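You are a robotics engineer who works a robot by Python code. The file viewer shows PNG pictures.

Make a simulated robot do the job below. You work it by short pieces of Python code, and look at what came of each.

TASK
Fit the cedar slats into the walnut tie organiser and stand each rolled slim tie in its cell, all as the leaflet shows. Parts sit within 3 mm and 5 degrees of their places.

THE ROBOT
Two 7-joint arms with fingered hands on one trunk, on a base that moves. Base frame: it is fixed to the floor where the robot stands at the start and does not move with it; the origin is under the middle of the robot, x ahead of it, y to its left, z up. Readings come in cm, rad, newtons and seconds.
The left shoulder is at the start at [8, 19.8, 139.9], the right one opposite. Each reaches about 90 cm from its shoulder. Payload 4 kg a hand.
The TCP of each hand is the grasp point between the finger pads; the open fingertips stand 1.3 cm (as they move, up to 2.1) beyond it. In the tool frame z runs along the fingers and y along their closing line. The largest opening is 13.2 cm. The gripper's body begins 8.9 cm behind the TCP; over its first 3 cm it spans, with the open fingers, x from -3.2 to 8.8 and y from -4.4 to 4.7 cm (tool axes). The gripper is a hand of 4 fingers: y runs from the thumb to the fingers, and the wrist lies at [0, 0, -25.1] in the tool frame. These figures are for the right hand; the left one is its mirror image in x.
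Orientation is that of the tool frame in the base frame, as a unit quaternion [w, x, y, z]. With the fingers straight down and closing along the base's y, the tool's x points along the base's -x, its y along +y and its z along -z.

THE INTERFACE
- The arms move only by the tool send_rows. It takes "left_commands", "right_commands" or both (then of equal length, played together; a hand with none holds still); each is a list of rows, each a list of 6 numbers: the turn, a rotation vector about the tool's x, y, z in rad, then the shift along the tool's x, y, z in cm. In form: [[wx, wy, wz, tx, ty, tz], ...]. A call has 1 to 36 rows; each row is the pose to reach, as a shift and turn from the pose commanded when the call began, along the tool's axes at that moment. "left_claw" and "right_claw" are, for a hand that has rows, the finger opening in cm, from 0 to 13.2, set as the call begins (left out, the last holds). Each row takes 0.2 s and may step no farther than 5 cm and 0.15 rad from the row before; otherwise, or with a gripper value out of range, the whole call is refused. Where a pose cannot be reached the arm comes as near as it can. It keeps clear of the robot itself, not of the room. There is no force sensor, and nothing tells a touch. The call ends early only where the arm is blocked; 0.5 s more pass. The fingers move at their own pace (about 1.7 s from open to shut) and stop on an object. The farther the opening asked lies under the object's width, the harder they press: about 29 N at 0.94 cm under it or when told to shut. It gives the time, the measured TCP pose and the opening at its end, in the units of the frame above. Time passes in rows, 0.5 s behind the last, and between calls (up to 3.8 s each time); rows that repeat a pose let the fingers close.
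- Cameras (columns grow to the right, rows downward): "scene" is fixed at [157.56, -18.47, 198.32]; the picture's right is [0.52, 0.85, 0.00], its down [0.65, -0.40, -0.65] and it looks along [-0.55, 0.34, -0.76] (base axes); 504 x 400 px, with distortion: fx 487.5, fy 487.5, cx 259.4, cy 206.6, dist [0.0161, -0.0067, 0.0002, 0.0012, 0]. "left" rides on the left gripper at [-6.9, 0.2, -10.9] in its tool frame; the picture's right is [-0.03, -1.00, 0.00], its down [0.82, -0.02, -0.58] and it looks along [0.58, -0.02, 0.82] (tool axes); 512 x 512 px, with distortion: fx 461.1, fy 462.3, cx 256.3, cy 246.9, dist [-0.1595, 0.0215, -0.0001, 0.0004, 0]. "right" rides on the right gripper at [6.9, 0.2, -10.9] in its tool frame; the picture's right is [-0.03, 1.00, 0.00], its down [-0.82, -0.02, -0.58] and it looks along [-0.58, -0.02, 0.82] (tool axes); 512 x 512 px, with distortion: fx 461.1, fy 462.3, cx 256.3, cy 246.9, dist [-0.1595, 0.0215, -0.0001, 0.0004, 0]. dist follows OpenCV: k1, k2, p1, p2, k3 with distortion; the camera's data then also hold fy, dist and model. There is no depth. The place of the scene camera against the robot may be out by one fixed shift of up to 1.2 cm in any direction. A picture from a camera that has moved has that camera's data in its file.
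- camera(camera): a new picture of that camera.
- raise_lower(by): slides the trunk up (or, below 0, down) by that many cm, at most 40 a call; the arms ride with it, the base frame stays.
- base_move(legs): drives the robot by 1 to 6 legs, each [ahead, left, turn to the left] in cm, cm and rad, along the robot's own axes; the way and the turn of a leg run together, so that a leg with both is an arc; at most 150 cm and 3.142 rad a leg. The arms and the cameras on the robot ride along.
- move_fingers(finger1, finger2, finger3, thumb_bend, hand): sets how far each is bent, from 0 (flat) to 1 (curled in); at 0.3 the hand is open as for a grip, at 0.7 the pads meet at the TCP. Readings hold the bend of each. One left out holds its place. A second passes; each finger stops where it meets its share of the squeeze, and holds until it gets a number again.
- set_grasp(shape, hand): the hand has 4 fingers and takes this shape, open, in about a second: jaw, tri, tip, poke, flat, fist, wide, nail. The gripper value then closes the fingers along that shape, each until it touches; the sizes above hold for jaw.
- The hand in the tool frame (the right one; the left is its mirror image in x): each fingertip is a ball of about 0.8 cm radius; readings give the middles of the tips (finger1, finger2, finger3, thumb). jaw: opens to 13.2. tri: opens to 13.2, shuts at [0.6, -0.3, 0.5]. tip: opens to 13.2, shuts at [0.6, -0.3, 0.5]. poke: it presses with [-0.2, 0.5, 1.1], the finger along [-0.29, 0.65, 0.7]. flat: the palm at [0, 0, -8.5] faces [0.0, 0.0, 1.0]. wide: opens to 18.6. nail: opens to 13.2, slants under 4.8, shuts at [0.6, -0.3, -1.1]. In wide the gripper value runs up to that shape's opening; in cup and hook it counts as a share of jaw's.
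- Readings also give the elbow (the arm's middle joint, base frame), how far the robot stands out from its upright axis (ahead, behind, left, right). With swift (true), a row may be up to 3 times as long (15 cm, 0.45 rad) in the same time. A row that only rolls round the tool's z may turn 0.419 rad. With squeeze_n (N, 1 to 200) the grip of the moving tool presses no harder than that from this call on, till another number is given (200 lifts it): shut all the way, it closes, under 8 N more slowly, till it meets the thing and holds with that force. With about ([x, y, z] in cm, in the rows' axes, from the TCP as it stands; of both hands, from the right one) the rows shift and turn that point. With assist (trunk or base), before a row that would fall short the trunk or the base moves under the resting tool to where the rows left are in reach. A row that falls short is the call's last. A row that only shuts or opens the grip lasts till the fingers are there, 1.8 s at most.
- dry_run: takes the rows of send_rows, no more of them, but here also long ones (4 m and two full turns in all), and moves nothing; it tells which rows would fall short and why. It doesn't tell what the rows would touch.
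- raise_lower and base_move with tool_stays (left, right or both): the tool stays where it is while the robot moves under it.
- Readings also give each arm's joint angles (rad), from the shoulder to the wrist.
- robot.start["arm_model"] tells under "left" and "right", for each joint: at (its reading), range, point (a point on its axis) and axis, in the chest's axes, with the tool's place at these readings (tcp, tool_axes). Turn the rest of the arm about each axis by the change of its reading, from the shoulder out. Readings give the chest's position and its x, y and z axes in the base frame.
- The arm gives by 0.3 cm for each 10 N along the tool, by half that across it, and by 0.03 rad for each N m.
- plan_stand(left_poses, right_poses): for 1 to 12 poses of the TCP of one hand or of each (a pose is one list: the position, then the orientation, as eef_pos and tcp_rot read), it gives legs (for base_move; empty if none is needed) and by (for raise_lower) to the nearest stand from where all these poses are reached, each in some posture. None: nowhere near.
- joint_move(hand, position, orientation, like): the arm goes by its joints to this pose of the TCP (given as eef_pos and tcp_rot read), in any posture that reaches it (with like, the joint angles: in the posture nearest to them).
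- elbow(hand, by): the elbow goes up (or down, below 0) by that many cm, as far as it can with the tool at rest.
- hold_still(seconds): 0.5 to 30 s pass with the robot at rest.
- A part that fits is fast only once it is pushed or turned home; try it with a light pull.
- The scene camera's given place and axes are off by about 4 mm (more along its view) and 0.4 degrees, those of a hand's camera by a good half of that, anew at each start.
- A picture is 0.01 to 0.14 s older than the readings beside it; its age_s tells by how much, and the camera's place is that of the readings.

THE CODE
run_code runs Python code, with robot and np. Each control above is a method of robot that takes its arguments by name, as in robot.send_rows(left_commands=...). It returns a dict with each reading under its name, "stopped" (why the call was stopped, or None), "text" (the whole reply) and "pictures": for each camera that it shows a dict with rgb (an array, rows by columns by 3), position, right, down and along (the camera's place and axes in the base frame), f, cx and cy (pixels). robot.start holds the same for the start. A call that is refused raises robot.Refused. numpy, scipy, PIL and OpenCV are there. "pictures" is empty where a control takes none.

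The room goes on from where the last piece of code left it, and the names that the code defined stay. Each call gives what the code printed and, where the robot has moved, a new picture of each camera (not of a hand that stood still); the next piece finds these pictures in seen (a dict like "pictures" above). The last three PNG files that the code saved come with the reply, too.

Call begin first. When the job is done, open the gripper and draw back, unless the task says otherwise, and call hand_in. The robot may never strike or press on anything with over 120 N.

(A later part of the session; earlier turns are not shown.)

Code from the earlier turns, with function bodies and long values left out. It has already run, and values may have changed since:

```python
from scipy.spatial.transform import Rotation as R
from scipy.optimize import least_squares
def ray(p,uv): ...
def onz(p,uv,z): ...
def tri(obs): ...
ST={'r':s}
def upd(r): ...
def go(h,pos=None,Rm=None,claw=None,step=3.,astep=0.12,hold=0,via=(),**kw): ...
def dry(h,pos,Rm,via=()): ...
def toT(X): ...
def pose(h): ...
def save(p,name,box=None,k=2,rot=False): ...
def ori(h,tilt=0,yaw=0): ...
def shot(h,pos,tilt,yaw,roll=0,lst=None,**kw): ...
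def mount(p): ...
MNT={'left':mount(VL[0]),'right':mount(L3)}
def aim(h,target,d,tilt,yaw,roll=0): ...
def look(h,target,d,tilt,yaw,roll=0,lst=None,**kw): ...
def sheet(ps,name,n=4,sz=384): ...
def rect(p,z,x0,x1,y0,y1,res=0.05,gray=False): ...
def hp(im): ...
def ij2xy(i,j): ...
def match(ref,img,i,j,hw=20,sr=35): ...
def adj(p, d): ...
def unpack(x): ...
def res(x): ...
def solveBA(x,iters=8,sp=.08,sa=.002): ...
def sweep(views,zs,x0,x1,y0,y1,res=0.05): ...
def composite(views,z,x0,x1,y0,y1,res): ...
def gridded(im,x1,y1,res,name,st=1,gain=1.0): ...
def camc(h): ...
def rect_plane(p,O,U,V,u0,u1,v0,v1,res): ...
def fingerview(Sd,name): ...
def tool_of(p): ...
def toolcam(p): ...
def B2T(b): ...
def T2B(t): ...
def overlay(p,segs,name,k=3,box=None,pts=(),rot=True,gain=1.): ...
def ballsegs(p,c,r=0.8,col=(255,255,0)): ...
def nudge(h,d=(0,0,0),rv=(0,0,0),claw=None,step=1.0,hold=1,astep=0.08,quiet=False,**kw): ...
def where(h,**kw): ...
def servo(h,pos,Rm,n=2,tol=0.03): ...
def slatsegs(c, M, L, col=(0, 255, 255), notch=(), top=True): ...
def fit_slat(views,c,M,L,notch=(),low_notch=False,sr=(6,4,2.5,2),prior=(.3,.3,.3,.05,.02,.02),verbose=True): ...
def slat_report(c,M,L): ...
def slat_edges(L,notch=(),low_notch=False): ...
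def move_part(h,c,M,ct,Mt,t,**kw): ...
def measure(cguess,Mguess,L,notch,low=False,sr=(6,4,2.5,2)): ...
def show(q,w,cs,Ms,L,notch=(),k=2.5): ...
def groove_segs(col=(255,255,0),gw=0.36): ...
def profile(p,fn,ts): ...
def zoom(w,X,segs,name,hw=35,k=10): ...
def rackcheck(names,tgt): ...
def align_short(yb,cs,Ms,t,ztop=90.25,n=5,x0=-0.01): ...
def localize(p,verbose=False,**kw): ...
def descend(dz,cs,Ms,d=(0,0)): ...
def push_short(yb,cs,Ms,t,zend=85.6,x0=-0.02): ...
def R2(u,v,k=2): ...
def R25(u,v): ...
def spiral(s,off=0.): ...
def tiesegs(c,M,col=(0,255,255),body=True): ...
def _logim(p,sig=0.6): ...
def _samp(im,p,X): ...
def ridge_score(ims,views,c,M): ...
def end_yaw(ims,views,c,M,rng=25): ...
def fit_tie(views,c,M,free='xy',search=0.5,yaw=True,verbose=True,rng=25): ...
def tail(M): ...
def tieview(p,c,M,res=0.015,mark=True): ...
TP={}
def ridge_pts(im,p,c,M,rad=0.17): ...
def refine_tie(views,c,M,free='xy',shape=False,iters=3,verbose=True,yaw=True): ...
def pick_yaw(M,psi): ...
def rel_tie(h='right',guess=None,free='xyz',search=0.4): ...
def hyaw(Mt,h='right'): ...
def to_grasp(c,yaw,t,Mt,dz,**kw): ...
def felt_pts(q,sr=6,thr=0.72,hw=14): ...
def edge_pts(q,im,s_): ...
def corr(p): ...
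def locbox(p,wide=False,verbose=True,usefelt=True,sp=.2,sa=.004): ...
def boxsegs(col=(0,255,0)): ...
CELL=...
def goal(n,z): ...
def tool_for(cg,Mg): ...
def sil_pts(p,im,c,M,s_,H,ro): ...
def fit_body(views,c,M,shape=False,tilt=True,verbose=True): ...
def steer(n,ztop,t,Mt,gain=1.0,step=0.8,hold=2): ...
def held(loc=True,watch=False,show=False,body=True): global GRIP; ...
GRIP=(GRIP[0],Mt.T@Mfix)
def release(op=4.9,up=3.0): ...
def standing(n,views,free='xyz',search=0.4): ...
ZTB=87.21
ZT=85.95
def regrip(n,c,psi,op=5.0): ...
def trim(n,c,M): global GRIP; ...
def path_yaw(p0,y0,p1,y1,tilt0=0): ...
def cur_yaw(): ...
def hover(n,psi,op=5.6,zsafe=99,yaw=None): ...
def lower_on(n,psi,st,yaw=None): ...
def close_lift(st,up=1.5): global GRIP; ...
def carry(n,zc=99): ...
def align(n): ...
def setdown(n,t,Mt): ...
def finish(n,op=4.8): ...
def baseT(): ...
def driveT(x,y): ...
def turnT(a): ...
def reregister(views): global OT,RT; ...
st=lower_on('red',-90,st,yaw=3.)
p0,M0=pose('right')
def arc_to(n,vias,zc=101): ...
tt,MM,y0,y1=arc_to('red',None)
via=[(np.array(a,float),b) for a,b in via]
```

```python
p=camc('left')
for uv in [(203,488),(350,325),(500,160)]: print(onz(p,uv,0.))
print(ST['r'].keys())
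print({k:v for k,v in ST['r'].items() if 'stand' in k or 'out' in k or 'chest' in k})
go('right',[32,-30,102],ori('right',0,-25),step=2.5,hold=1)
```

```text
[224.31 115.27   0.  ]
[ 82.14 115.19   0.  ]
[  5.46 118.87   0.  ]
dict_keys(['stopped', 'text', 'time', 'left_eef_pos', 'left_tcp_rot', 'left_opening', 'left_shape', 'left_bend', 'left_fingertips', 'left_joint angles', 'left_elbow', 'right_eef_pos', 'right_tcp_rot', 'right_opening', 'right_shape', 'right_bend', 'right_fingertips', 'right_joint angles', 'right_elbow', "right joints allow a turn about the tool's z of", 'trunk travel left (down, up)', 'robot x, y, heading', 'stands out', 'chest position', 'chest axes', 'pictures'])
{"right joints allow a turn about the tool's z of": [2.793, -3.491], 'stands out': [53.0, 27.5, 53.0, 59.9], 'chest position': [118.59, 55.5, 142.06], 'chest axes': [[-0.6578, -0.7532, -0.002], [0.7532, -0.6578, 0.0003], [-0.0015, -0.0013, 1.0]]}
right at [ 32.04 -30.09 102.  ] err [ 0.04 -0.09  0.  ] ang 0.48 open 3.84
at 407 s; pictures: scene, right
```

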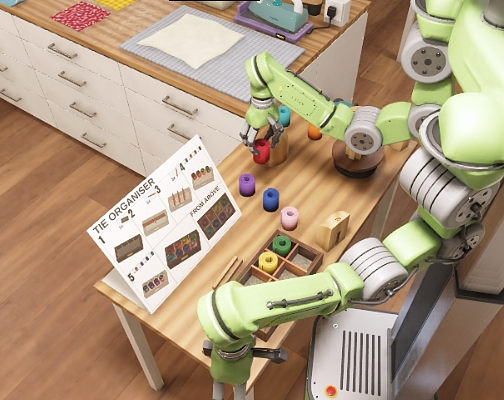

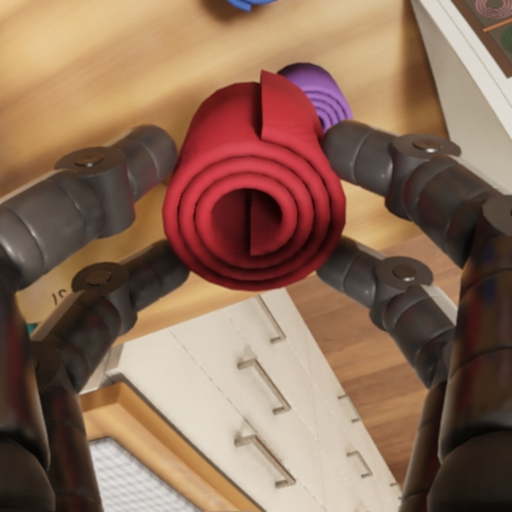

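```python
driveT(-30,-8)
print(pose('right')[0],cur_yaw())
tt,MM,y0,y1=arc_to('red',None)
via=[(np.array([tt[0]+3,tt[1]-8,101]),ori('right',0,-60)),(np.array([tt[0],tt[1],100]),MM)]
print(dry('right',tt-[0,0,8],MM,via=via))
```

```text
base (array([-29.89,  -7.72,   0.  ]), np.float64(24.99373537163308))
[ 23.04 -13.65 102.14] -24.533672725544136
right hand would fall short: row 7 (row 7: joint 7 at its end (1 is at the shoulder); short by 4.9 cm and 0.0 rad; another posture of the arm reaches the last pose; with assist the robot looks for a place from which the rows are in reach)
right fingertips at the last pose, as now bent (base frame): [[98.8, 9.4, 86.3], [97.3, 12.7, 86.3], [102.2, 14.9, 86.3], [103.7, 11.6, 86.3]]
at 410 s; pictures: scene, right, left
```

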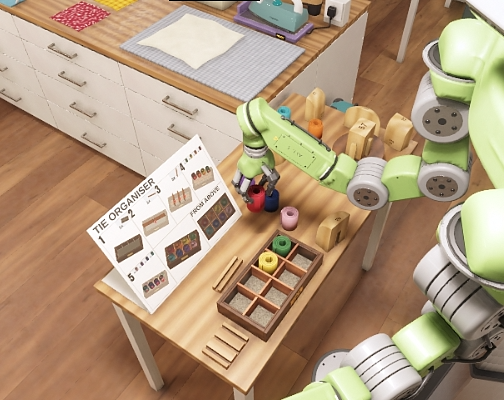

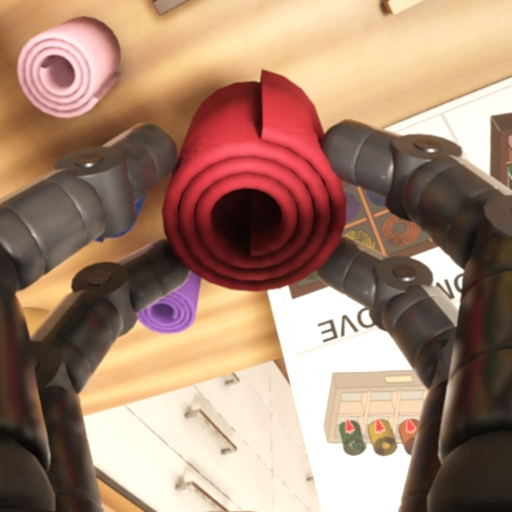

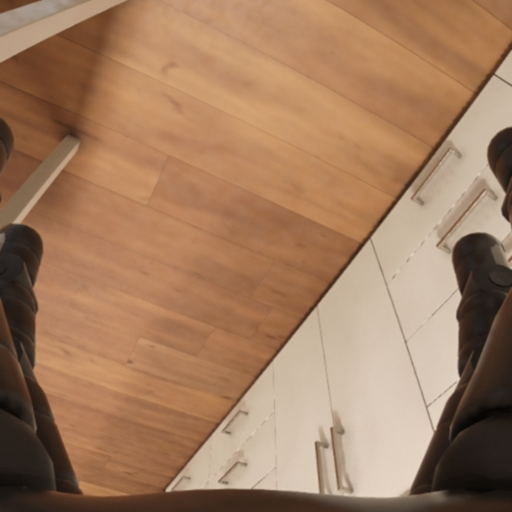

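```python
r=ST['r'];print(r['right_joint angles'],toT(r['right_elbow']),toT(r['chest position']),r['trunk travel left (down, up)'])
am=robot.start['arm_model']['right']
def fk(q,am=am):
    Rm=np.eye(3);t=np.zeros(3);pts=[]
    for i in range(7):
        a=np.array(am['axis'][i]);a=a/np.linalg.norm(a);p=np.array(am['point'][i]);pts.append(Rm@p+t)
        Ri=R.from_rotvec(a*(q[i]-am['at'][i])).as_matrix();ti=p-Ri@p
        t=Rm@ti+t;Rm=Rm@Ri
    return Rm@np.array(am['tcp'])+t,Rm@np.array(am['tool_axes']).T,np.array(pts)
def chestT():
    r=ST['r'];c=toT(r['chest position']);A=np.array([toT(np.array(r['chest position'])+np.array(a))-c for a in r['chest axes']]).T;return c,A
c_,A_=chestT();p_,M_,pts=fk(r['right_joint angles']);print(A_@p_+c_,pose('right')[0],pts@A_.T+c_)
lo,hi=np.array(am['range']).T
def ik(pos,Rm,q0,c=None,A=None,w=0.02):
    if c is None: c,A=chestT()
    def f(q):
        p,M,_=fk(q);return np.r_[A@p+c-pos,R.from_matrix((A@M).T@Rm).as_rotvec()*30,(q-q0)*w]
    so=least_squares(f,np.clip(q0,lo+1e-3,hi-1e-3),bounds=(lo-np.r_[[0]*6,1.],hi+np.r_[[0]*6,1.]));return so.x,np.linalg.norm(so.fun[:6])
q0=np.array(r['right_joint angles'])
for dz in (0,-4,-8,-12):
    for z in (95,87):
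        q,e=ik([tt[0],tt[1],z],MM,q0,c_+[0,0,dz],A_);print(dz,z,q,round(e,2),(A_@fk(q)[2][3]+c_+[0,0,dz]))
```

```text
[0.209, -0.265, 1.021, 1.3, 1.874, 2.833, 0.951] [ -4.85 -20.19 116.37] [-30.02  -7.51 142.04] [-83.0, 1.0]
[ 22.9  -13.96 102.02] [ 23.04 -13.65 102.14] [[-14.64 -22.31 152.08]
 [-14.65 -22.33 142.08]
 [-18.94 -23.31 125.87]
 [ -5.13 -20.24 116.12]
 [  4.94 -17.99 117.49]
 [ 22.85 -13.98 127.15]
 [ 22.86 -13.97 120.15]]
0 95 [-0.4   0.03  0.46  1.46  2.13  2.53  2.95] 0.0 [ -6.79 -13.81 112.15]
0 87 [-0.4   0.01  0.44  1.26  2.42  2.1   3.25] 0.0 [ -7.5  -14.59 111.66]
-4 95 [-0.4   0.06  0.48  1.53  1.84  2.86  2.66] 0.0 [ -6.03 -12.99 108.77]
-4 87 [-0.4   0.    0.46  1.36  2.3   2.3   3.12] 0.0 [ -7.31 -14.37 107.89]
-8 95 [-0.4  -0.13  0.96  1.24  1.84  2.86  2.66] 0.0 [ -6.04 -12.98 108.77]
-8 87 [-0.4   0.03  0.46  1.46  2.13  2.53  2.95] 0.0 [ -6.79 -13.81 104.15]
-12 95 [-0.4  -0.22  1.29  1.    1.84  2.86  2.66] 0.0 [ -6.04 -12.98 108.77]
-12 87 [-0.4   0.06  0.48  1.53  1.84  2.86  2.66] 0.0 [ -6.03 -12.99 100.77]
at 410 s; pictures: none, as the robot has not moved
```

```python
driveT(-30,-2)
r=upd(robot.raise_lower(by=-9,tool_stays='right'))
print(pose('right')[0],pose('left')[0],r['right_joint angles'],toT(r['right_elbow']))
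via=[(np.array([tt[0]+3,tt[1]-6,100]),ori('right',0,-60)),(np.array([tt[0],tt[1],99]),MM)]
print(dry('right',tt-[0,0,8.5],MM,via=via))
print(ik([tt[0],tt[1],87],MM,np.array(r['right_joint angles'])))
```

```text
base (array([-29.91,  -1.95,   0.  ]), np.float64(24.707256474067663))
[ 23.08  -8.11 102.02] [-13.04  55.06 107.63] [0.208, -0.288, 1.1, 1.251, 1.85, 2.859, 0.929] [ -5.38 -14.49 116.33]
right hand would fall short: row 7 (row 7: joint 7 at its end (1 is at the shoulder); short by 0.7 cm and 0.0 rad; another posture of the arm reaches the last pose; with assist the robot looks for a place from which the rows are in reach)
right fingertips at the last pose, as now bent (base frame): [[98.9, 9.2, 86.0], [97.4, 12.5, 86.0], [102.3, 14.7, 86.0], [103.8, 11.5, 86.0]]
(array([-0.3 , -0.16,  0.52,  1.39,  2.38,  2.17,  3.1 ]), np.float64(7.554674743352597e-05))
at 414 s; pictures: scene, right, left
```

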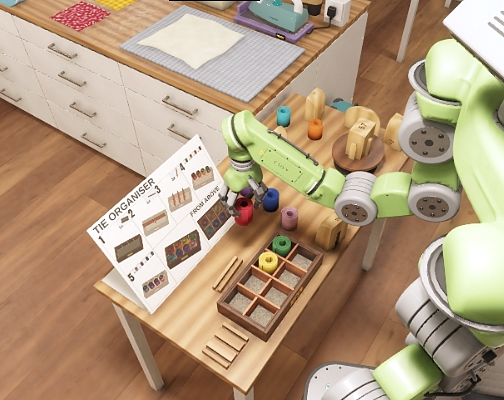

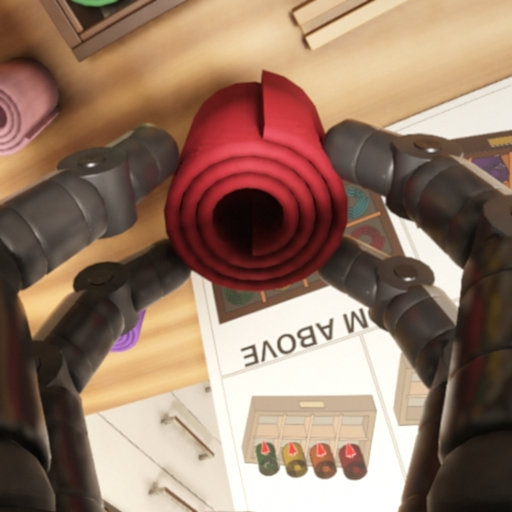

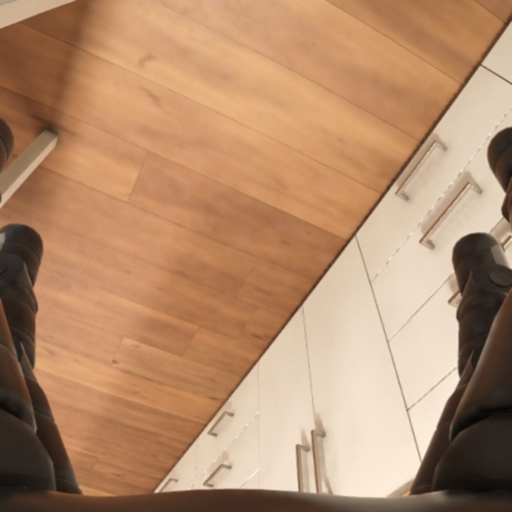

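```python
print(r['text'][:300])
r=upd(robot.raise_lower(by=-6))
print(pose('right')[0],pose('left')[0],r['right_joint angles'],toT(r['right_elbow']),toT(r['chest position']))
via=[(np.array([tt[0]+3,tt[1]-6,96]),ori('right',0,-60)),(np.array([tt[0],tt[1],96]),MM)]
print(dry('right',tt-[0,0,8.5],MM,via=via))
print(ik([tt[0],tt[1],87],MM,np.array(r['right_joint angles'])))
```

```text
time: 413.8
left_eef_pos: [144.0, -19.9, 107.63]
left_tcp_rot: [0.002, -0.42, 0.908, 0.003]
left_opening: 13.12
left_shape: jaw
left_bend: [0.29, 0.29, 0.3, 0.31]
left_fingertips: [[-1.82, 7.47, 0.49], [1.77, 7.41, 0.55], [1.82, -7.4, 0.63], [-1.84, -7.46, 0.53]]
left_joint angles: [0.677, -0.326, 1
[23.04 -8.16 96.14] [-13.06  54.97 101.72] [0.208, -0.272, 1.065, 1.274, 1.841, 2.869, 0.92] [ -5.03 -14.66 109.92] [-30.1   -1.92 135.46]
every row is in reach
right fingertips at the last pose, as now bent (base frame): [[98.9, 9.2, 85.9], [97.4, 12.4, 85.9], [102.3, 14.7, 85.9], [103.8, 11.4, 85.9]]
(array([-0.3 , -0.11,  0.49,  1.56,  2.15,  2.51,  2.87]), np.float64(8.262197713879785e-05))
at 415 s; pictures: scene, right, left
```

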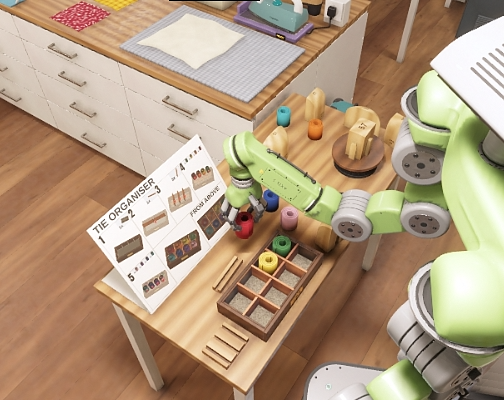

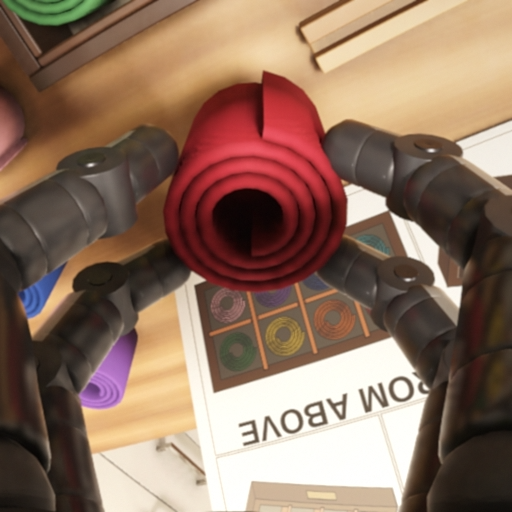

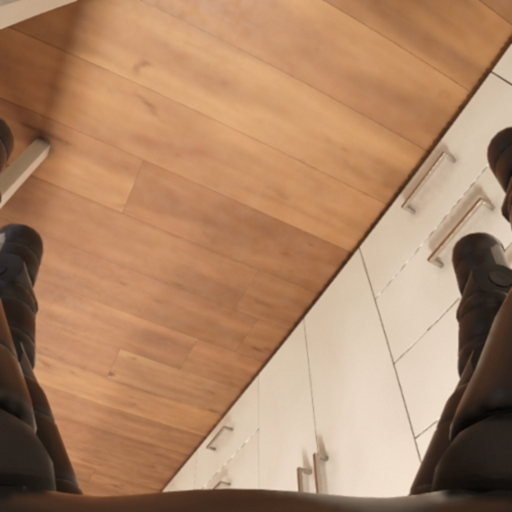

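```python
r=go('right',tt,MM,via=via,step=2.,hold=2);print(r['right_joint angles'])
p=camc('right');q=locbox(p,wide=True,sa=.012)
t,Mt=tool_of(q);overlay(q,boxsegs()+tiesegs(t+Mt@GRIP[0],Mt@GRIP[1]),'a.png',k=2)
```

```text
right at [13.38  8.25 94.88] err [-0.06  0.15 -0.04] ang 0.28 open 3.81
[-0.298, -0.314, 1.012, 1.354, 1.904, 2.791, 2.625]
 loc right felt 29 edges 296 med 0.26 shift [0.07 0.05 0.03] rot [-0.1   0.11  0.08]
at 419 s; pictures: scene, right, a.png
```

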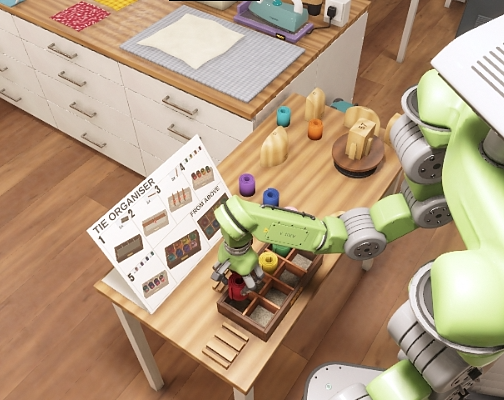

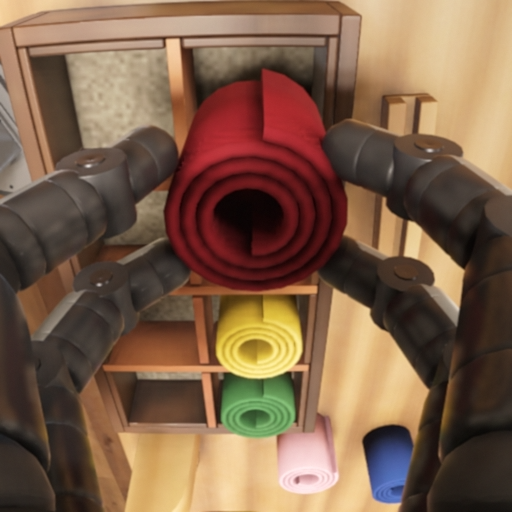

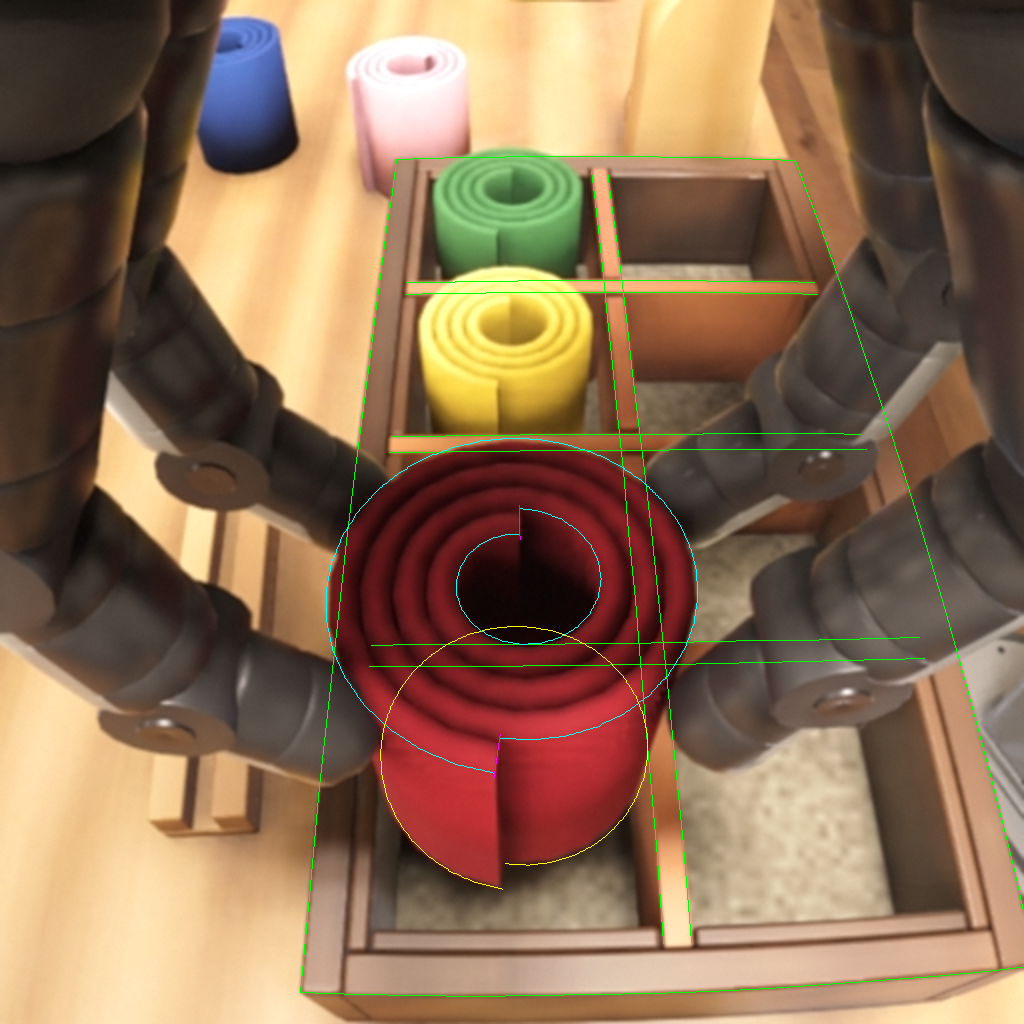

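```python
q,t,Mt,c,M=align('red');print(CELL['red'])
```

```text
loc right felt 29 edges 293 med 0.26 shift [0.07 0.05 0.02] rot [-0.09  0.12  0.08]
BODY tilt [-0.5  0.1] foot [ 3.3  10.48 89.12] n [64] med 0.19 H 5.88 ro 0.2
  top [ 3.26 10.49 95.  ] foot [ 3.3  10.48 89.12] tail(box) 83.1 grip [-0.02  0.05 -0.07] hand tilt [0.57 0.04]
 loc right felt 19 edges 304 med 0.27 shift [0.06 0.03 0.02] rot [-0.08 -0.01  0.11]
BODY tilt [ 0.  -0.2] foot [ 3.24 10.17 86.24] n [64] med 0.16 H 5.88 ro 0.2
  top [ 3.24 10.15 92.12] foot [ 3.24 10.17 86.24] tail(box) 82.6 grip [-0.02  0.04 -0.06] hand tilt [0.16 0.28]
 loc right felt 19 edges 300 med 0.28 shift [ 0.01 -0.01  0.03] rot [-0.1   0.05  0.17]
BODY tilt [0.1 0.3] foot [ 3.41 10.18 86.16] n [64] med 0.17 H 5.88 ro 0.2
  top [ 3.41 10.2  92.04] foot [ 3.41 10.18 86.16] tail(box) 82.7 grip [-0.01  0.04 -0.08] hand tilt [0.16 0.27]
(3.395, 10.185)
at 421 s; pictures: scene, right, a.png
```

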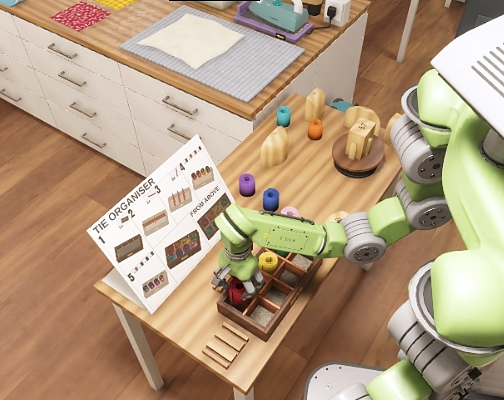

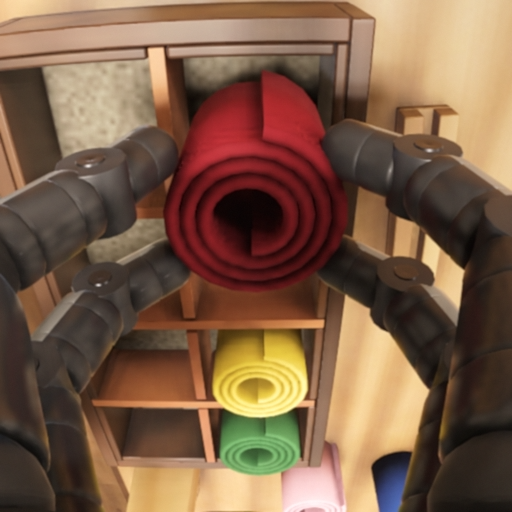

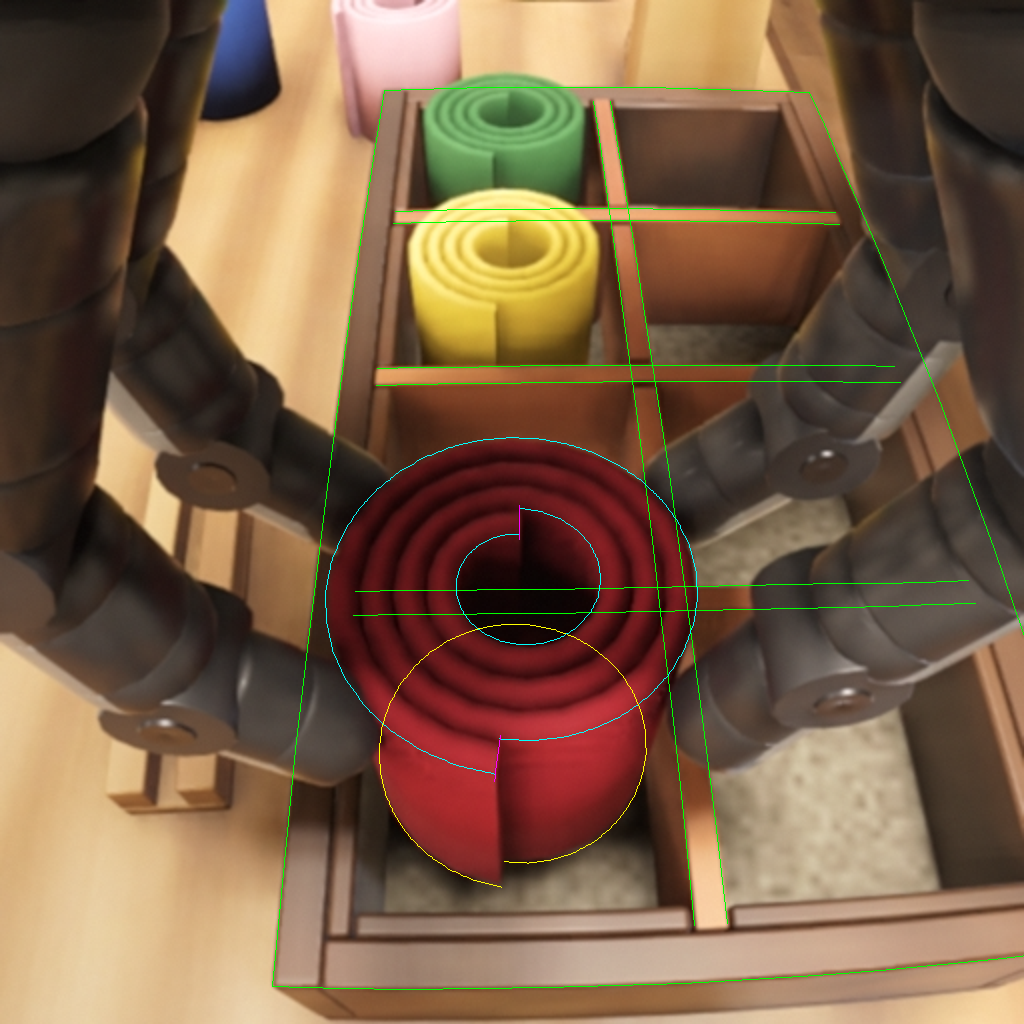

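```python
q,t,Mt,c,M=setdown('red',t,Mt);print(ST['r']['right_joint angles'])
```

```text
loc right felt 11 edges 293 med 0.25 shift [-0.01  0.15  0.01] rot [-0.15  0.09  0.11]
  top [ 3.52 10.15 89.3 ] foot [ 3.51 10.13 83.42] tail(box) 82.2 grip [-0.03  0.05 -0.04] hand tilt [0.1  0.29]
 loc right felt 10 edges 252 med 0.27 shift [0.03 0.21 0.05] rot [-0.1   0.05  0.04]
  top [ 3.44 10.13 87.38] foot [ 3.42 10.1  81.5 ] tail(box) 82.9 grip [-0.03  0.04 -0.04] hand tilt [0.04 0.19]
 loc right felt 10 edges 253 med 0.26 shift [0.04 0.22 0.05] rot [-0.1   0.07  0.04]
  top [ 3.42 10.17 87.4 ] foot [ 3.4  10.14 81.52] tail(box) 82.9 grip [-0.04  0.04 -0.04] hand tilt [0.02 0.18]
 loc right felt 11 edges 248 med 0.27 shift [-0.04  0.06 -0.05] rot [-0.01 -0.11  0.07]
  top [ 3.4  10.27 87.2 ] foot [ 3.42 10.26 81.32] tail(box) 82.2 grip [-0.01  0.05 -0.1 ] hand tilt [0.46 0.43]
[-0.288, -0.173, 0.586, 1.508, 2.192, 2.457, 2.906]
at 427 s; pictures: scene, right, a.png
```

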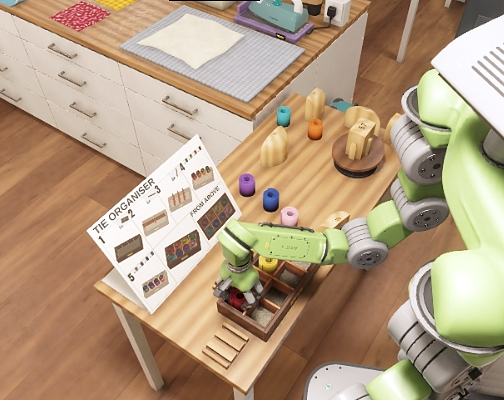

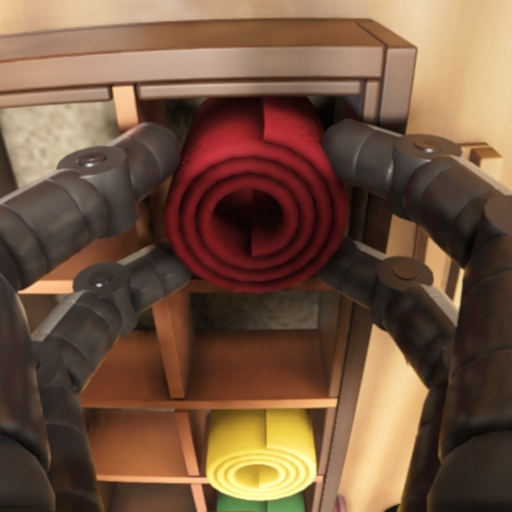

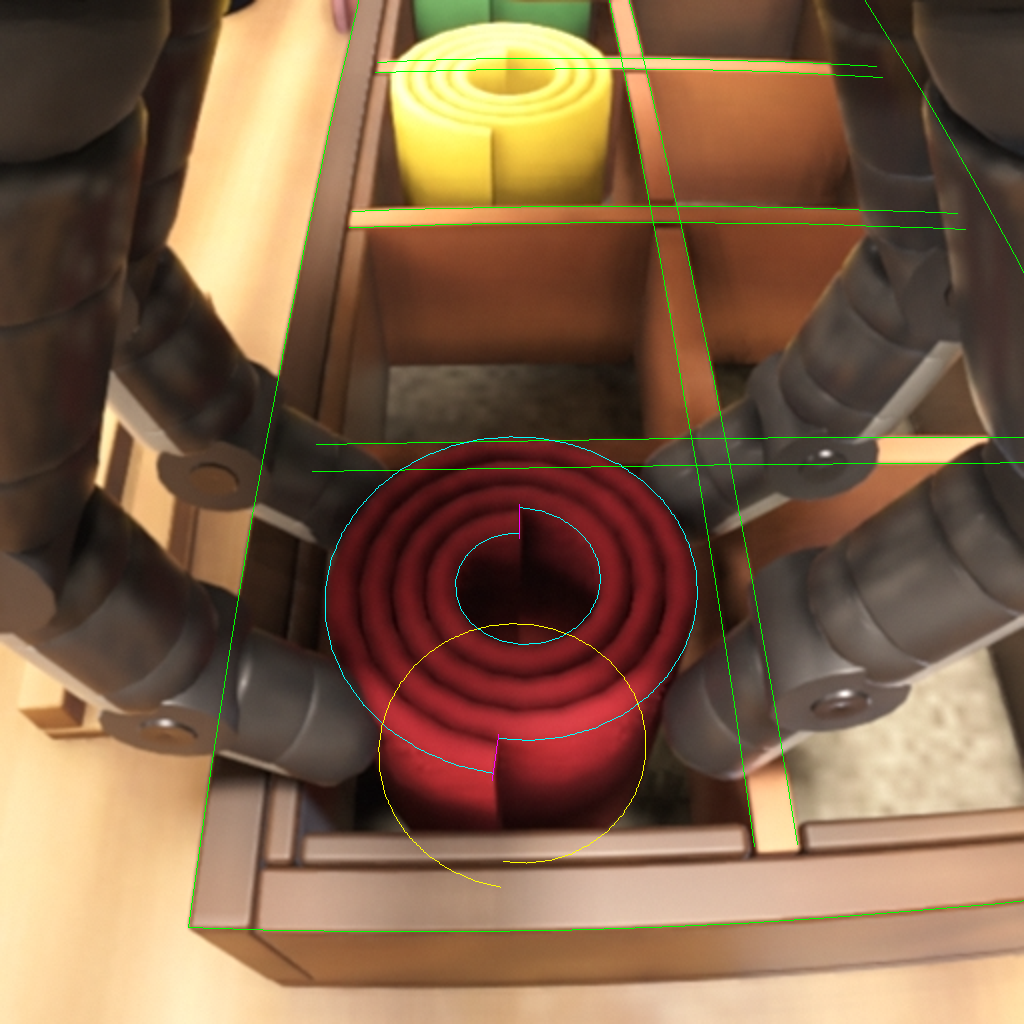

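```python
c,M=finish('red')
nudge('right',(0,0,6),step=1.5,hold=1)
q=locbox(corr(camc('right')));standing('red',[q]);standing('yellow',[q]);standing('green',[q])
overlay(q,boxsegs()+tiesegs(*goal('red',ZTB),body=False),'a.png',k=2)
```

```text
loc right felt 7 edges 257 med 0.24 shift [-0.07  0.02  0.14] rot [-0.01 -0.08  0.18]
red off [0.01 0.1 ] z 87.22 tail err -0.4
 loc right felt 17 edges 360 med 0.24 shift [-0.01  0.17 -0.04] rot [0.01 0.01 0.13]
red off [0.02 0.09] z 87.24 tail err -0.5
right now [13.61  7.99 95.46] open 4.84
 loc right felt 44 edges 381 med 0.19 shift [0.01 0.09 0.02] rot [-0.06  0.01  0.05]
red off [0.01 0.08] z 87.22 tail err -0.1
yellow off [0.05 0.02] z 87.21 tail err -0.1
green off [-0.03  0.02] z 87.26 tail err -3.2
at 432 s; pictures: scene, right, a.png
```

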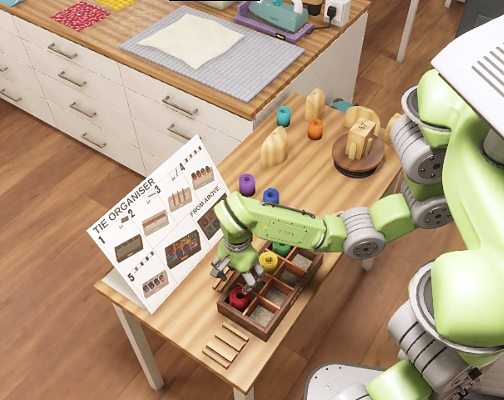

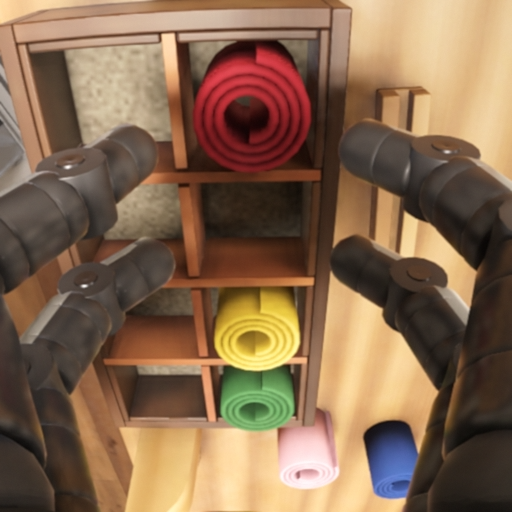

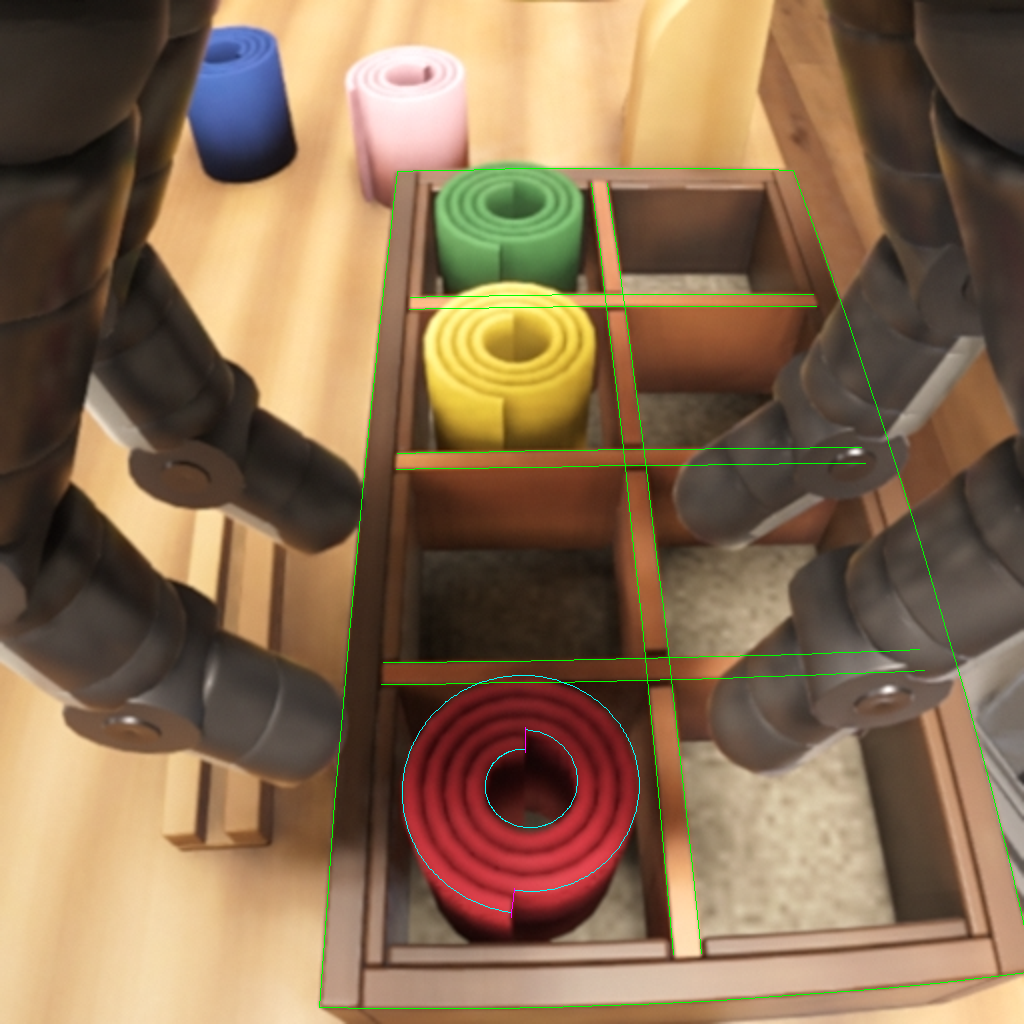

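```python
r=upd(robot.raise_lower(by=7));print(pose('right')[0],toT(r['chest position']))
tx=dry('right',[23,-8,103],ori('right',-8,0),via=[(np.array([18,0,103.]),ori('right',0,-45))]);print(tx[:200])
go('right',[23,-8,103],ori('right',-8,0),via=[(np.array([18,0,103.]),ori('right',0,-45))],claw=13.2)
driveT(-30,-8);driveT(-21,-24)
print(pose('right')[0],toT(ST['r']['right_elbow']))
VO=[]
for tg,tl,yw in [((33,-62,105),-8,-60),((36,-64,105),-8,-120)]:
    via=path_yaw(pose('right')[0],cur_yaw(),tg,yw)[:-1]
    tx=dry('right',tg,ori('right',tl,yw),via=via);print(tx[:200])
    if not tx.startswith('every'): break
    go('right',tg,ori('right',tl,yw),via=via,hold=2);VO.append(camc('right'))
for v,nm in zip(VO,'ab'): save(v,nm+'.png',k=2,rot=True)
```

```text
[ 13.72   7.96 102.54] [-30.04  -1.78 142.29]
every row is in reach
right fingertips at the last pose, as now bent (base frame): [[88.3, 20.6, 102.7], [85.0, 19.1, 102.1], [82.4, 25.0, 102.0], [85.7, 26.5, 102.6]]
right at [ 23.09  -7.93 102.89] err [ 0.09  0.07 -0.11] ang 0.53 open 13.2
base (array([-30.47,  -7.83,   0.  ]), np.float64(24.420777576502246))
base (array([-20.7 , -23.74,   0.  ]), np.float64(24.592664915041496))
[ 32.47 -29.71 103.24] [  6.   -36.67 123.88]
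every row is in reach
right fingertips at the last pose, as now bent (base frame): [[50.9, 61.0, 104.6], [48.0, 63.1, 104.1], [56.7, 75.1, 104.1], [59.6, 73.1, 104.6]]
right at [ 33.07 -62.27 104.85] err [ 0.07 -0.27 -0.15] ang 0.34 open 13.2
every row is in reach
right fingertips at the last pose, as now bent (base frame): [[42.8, 67.4, 104.8], [43.2, 70.9, 104.2], [57.9, 69.5, 104.2], [57.5, 65.9, 104.7]]
right at [ 35.99 -64.03 105.  ] err [-0.01 -0.03  0.  ] ang 0.26 open 13.2
at 446 s; pictures: scene, right, left, a.png, b.png
```

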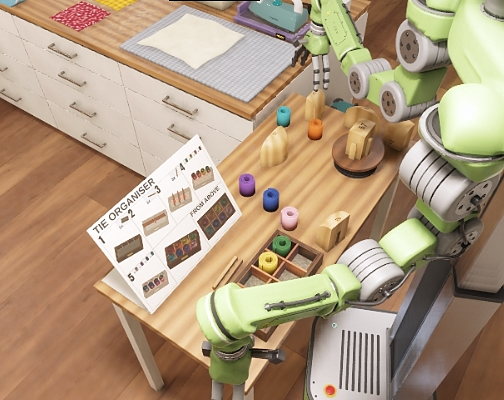

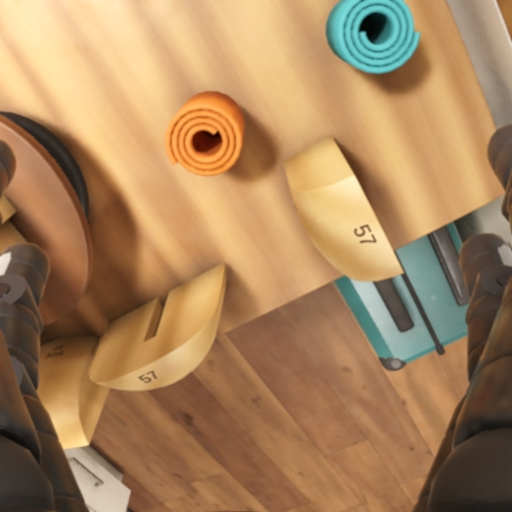

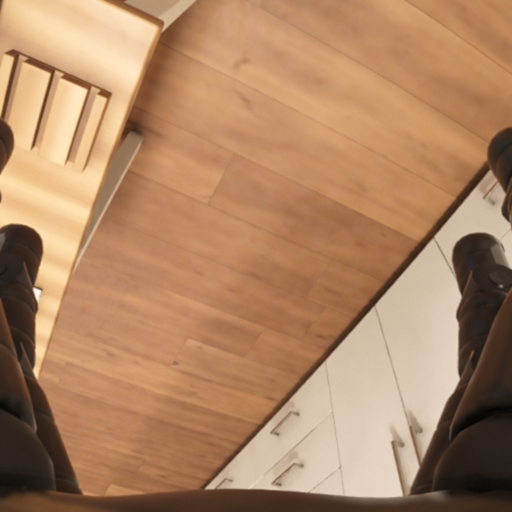

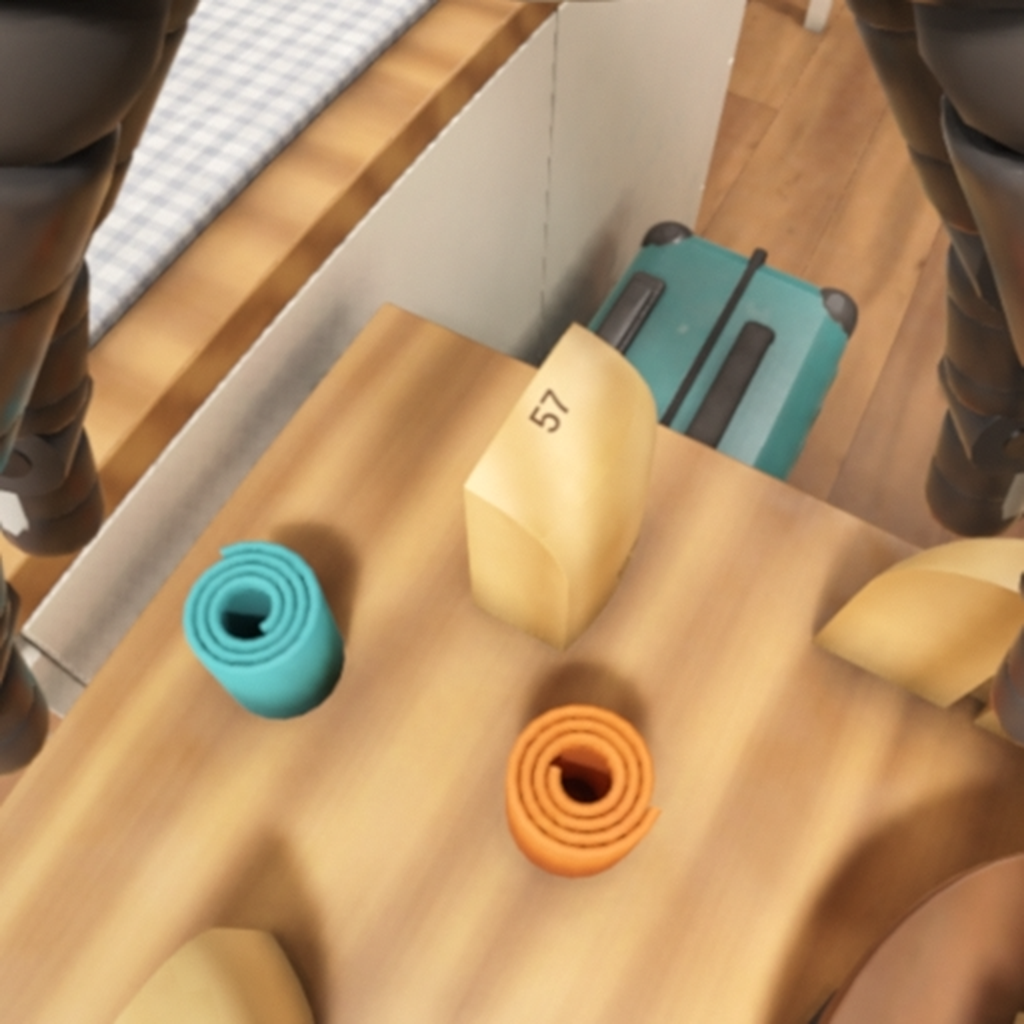

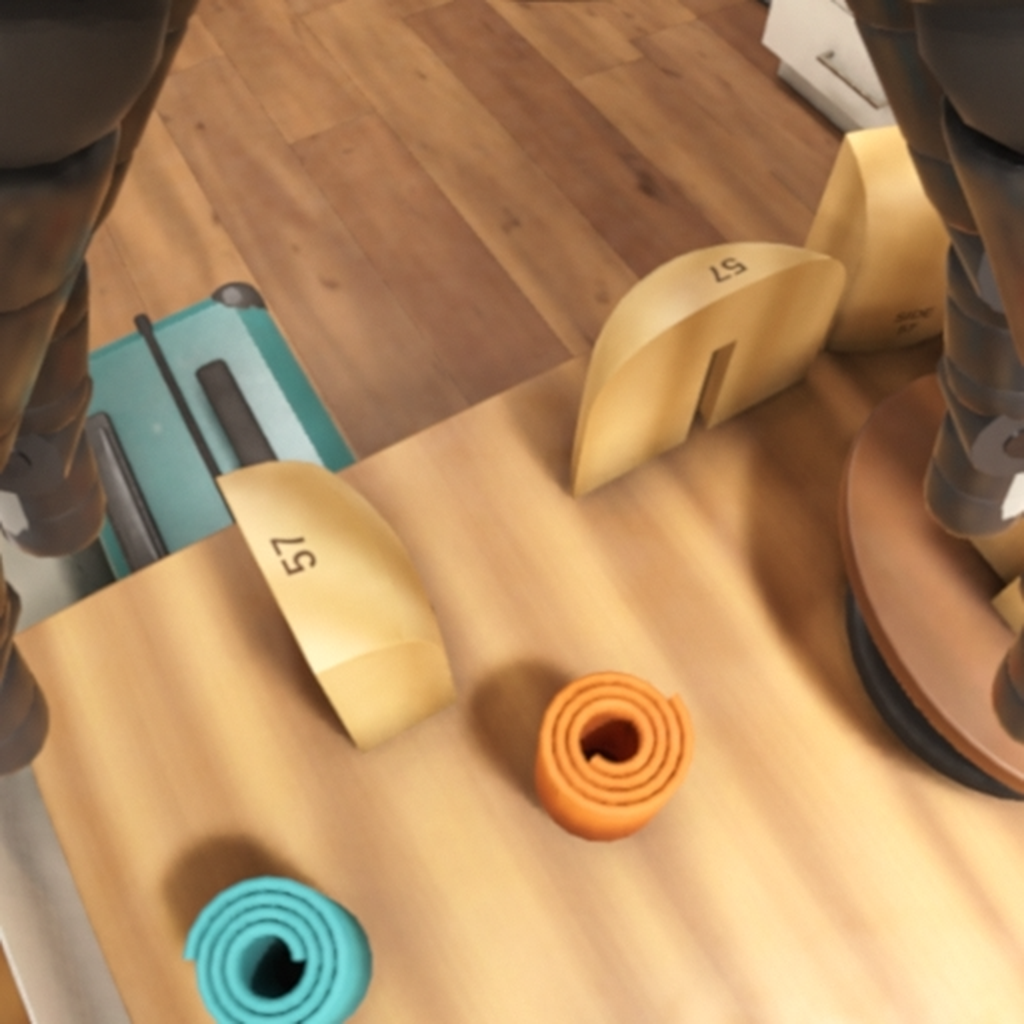

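```python
for a,b in [((565,648),(455,703)),((465,487),(315,674)),((576,323),(218,478)),((476,603),(362,750)),((550,412),(293,555))]:
    print(tri([(VO[0],R2(*a)),(VO[1],R2(*b))]))
print(onz(VO[1],R2(575,497),80.),onz(VO[0],R2(818,638),80.))
for n in ['orange','teal']:
    c,M=TP[n];c=np.array([c[0],c[1],ZT]);c,M=fit_tie(VO,c,M,search=0.8,verbose=False);c,M=refine_tie(VO,c,M,free='xyz');TP[n]=(c,M)
    print([ (psi,round(pick_yaw(M,psi))) for psi in (-90,0,90,180)])
```

```text
(array([ 34.81, -70.25,  79.93]), [array([ 1.66, -1.75]), array([0.54, 2.41])])
(array([ 39.13, -70.25,  90.02]), [array([ 0.85, -0.97]), array([0.32, 1.37])])
(array([ 39.  , -78.18,  90.06]), [array([ 0.8 , -1.07]), array([0.34, 1.4 ])])
(array([ 39.06, -70.35,  79.92]), [array([ 0.67, -0.73]), array([0.25, 1.03])])
(array([ 38.  , -74.15,  90.16]), [array([ 0.83, -1.03]), array([0.33, 1.38])])
[ 25.44 -75.6   80.  ] [ 25.36 -76.01  80.  ]
TIE [ 31.5  -64.59  86.06] tail -176.9 tilt [0. 0.] n [130, 129] med 0.019 ends [[0.0, 0.2], [0.3, 1.8]]
[(-90, 11), (0, 101), (90, -169), (180, -79)]
TIE [ 44.78 -64.11  86.  ] tail -29.2 tilt [0. 0.] n [130, 96] med 0.018 ends [[0.0, 0.4], [-4.6, 1.8]]
[(-90, 158), (0, -112), (90, -22), (180, 68)]
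at 446 s; pictures: none, as the robot has not moved
```

```python
for uv in [(465,487),(500,503),(530,525),(555,555),(567,590),(565,648)]:
    d=ray(VO[0],R2(*uv));o=VO[0]['position'];print(o+d*(-70.25-o[1])/d[1])
# finger joint position from picture (near finger, x=+1.8 plane), from the red hover picture at opening 5.6
c_m,R_m=MNT['right']
pp=dict(VO[0]);t,Mt=tool_of(pp)
for nm,uv in [('pin',(110,720)),('joint low edge',(60,735)),('tip',(265,720)),('pinR',(908,692)),('joint low R',(960,700))]:
    d=Mt.T@ray(pp,R2(*uv));o=Mt.T@(pp['position']-t)
    print(nm,[np.round(o+d*(x-o[0])/d[0],2) for x in (2.6,1.8)])
```

```text
[ 39.05 -70.25  90.21]
[ 37.74 -70.25  90.28]
[ 36.62 -70.25  89.77]
[ 35.63 -70.25  88.5 ]
[ 35.01 -70.25  86.22]
[ 34.69 -70.25  80.53]
pin [array([ 2.6 ,  4.74, -1.41]), array([1.8 , 5.6 , 0.41])]
joint low edge [array([ 2.6 ,  5.55, -0.96]), array([1.8 , 6.56, 0.95])]
tip [array([ 2.6 ,  2.95, -1.42]), array([1.8 , 3.45, 0.41])]
pinR [array([ 2.6 , -4.2 , -1.69]), array([ 1.8 , -5.08,  0.09])]
joint low R [array([ 2.6 , -4.97, -1.39]), array([ 1.8 , -5.99,  0.44])]
at 446 s; pictures: none, as the robot has not moved
```

```python
r=nudge('right',claw=5.4,hold=6,quiet=True)
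st=hover('orange',-90,yaw=7.,zsafe=102,op=5.4)
```

```text
pick yaw 7.0 every row is in reach
right fingertips at the last pose, as now bent (base frame): [[57.5, 68.7, 85.3], [54.4, 66.8, 85.3], [50.8, 72.8, 85.3], [53.9, 74.7, 85.3]]
right at [ 31.49 -64.56  91.32] err [-0.01  0.04 -0.13] ang 0.26 open 5.38
[1.047, -0.087, 1.005, 0.684, 2.512, 1.948, 0.197] [  6.23 -46.84 119.4 ]
TIE [ 31.65 -64.46  86.04] tail -175.1 tilt [0. 0.] n [130] med 0.01 ends [[0.0, 1.6], [-2.7, 1.8]]
  tie-tcp [ 0.17  0.02 -5.36] hand yaw 7.0
at 455 s; pictures: scene, right, a.png
```

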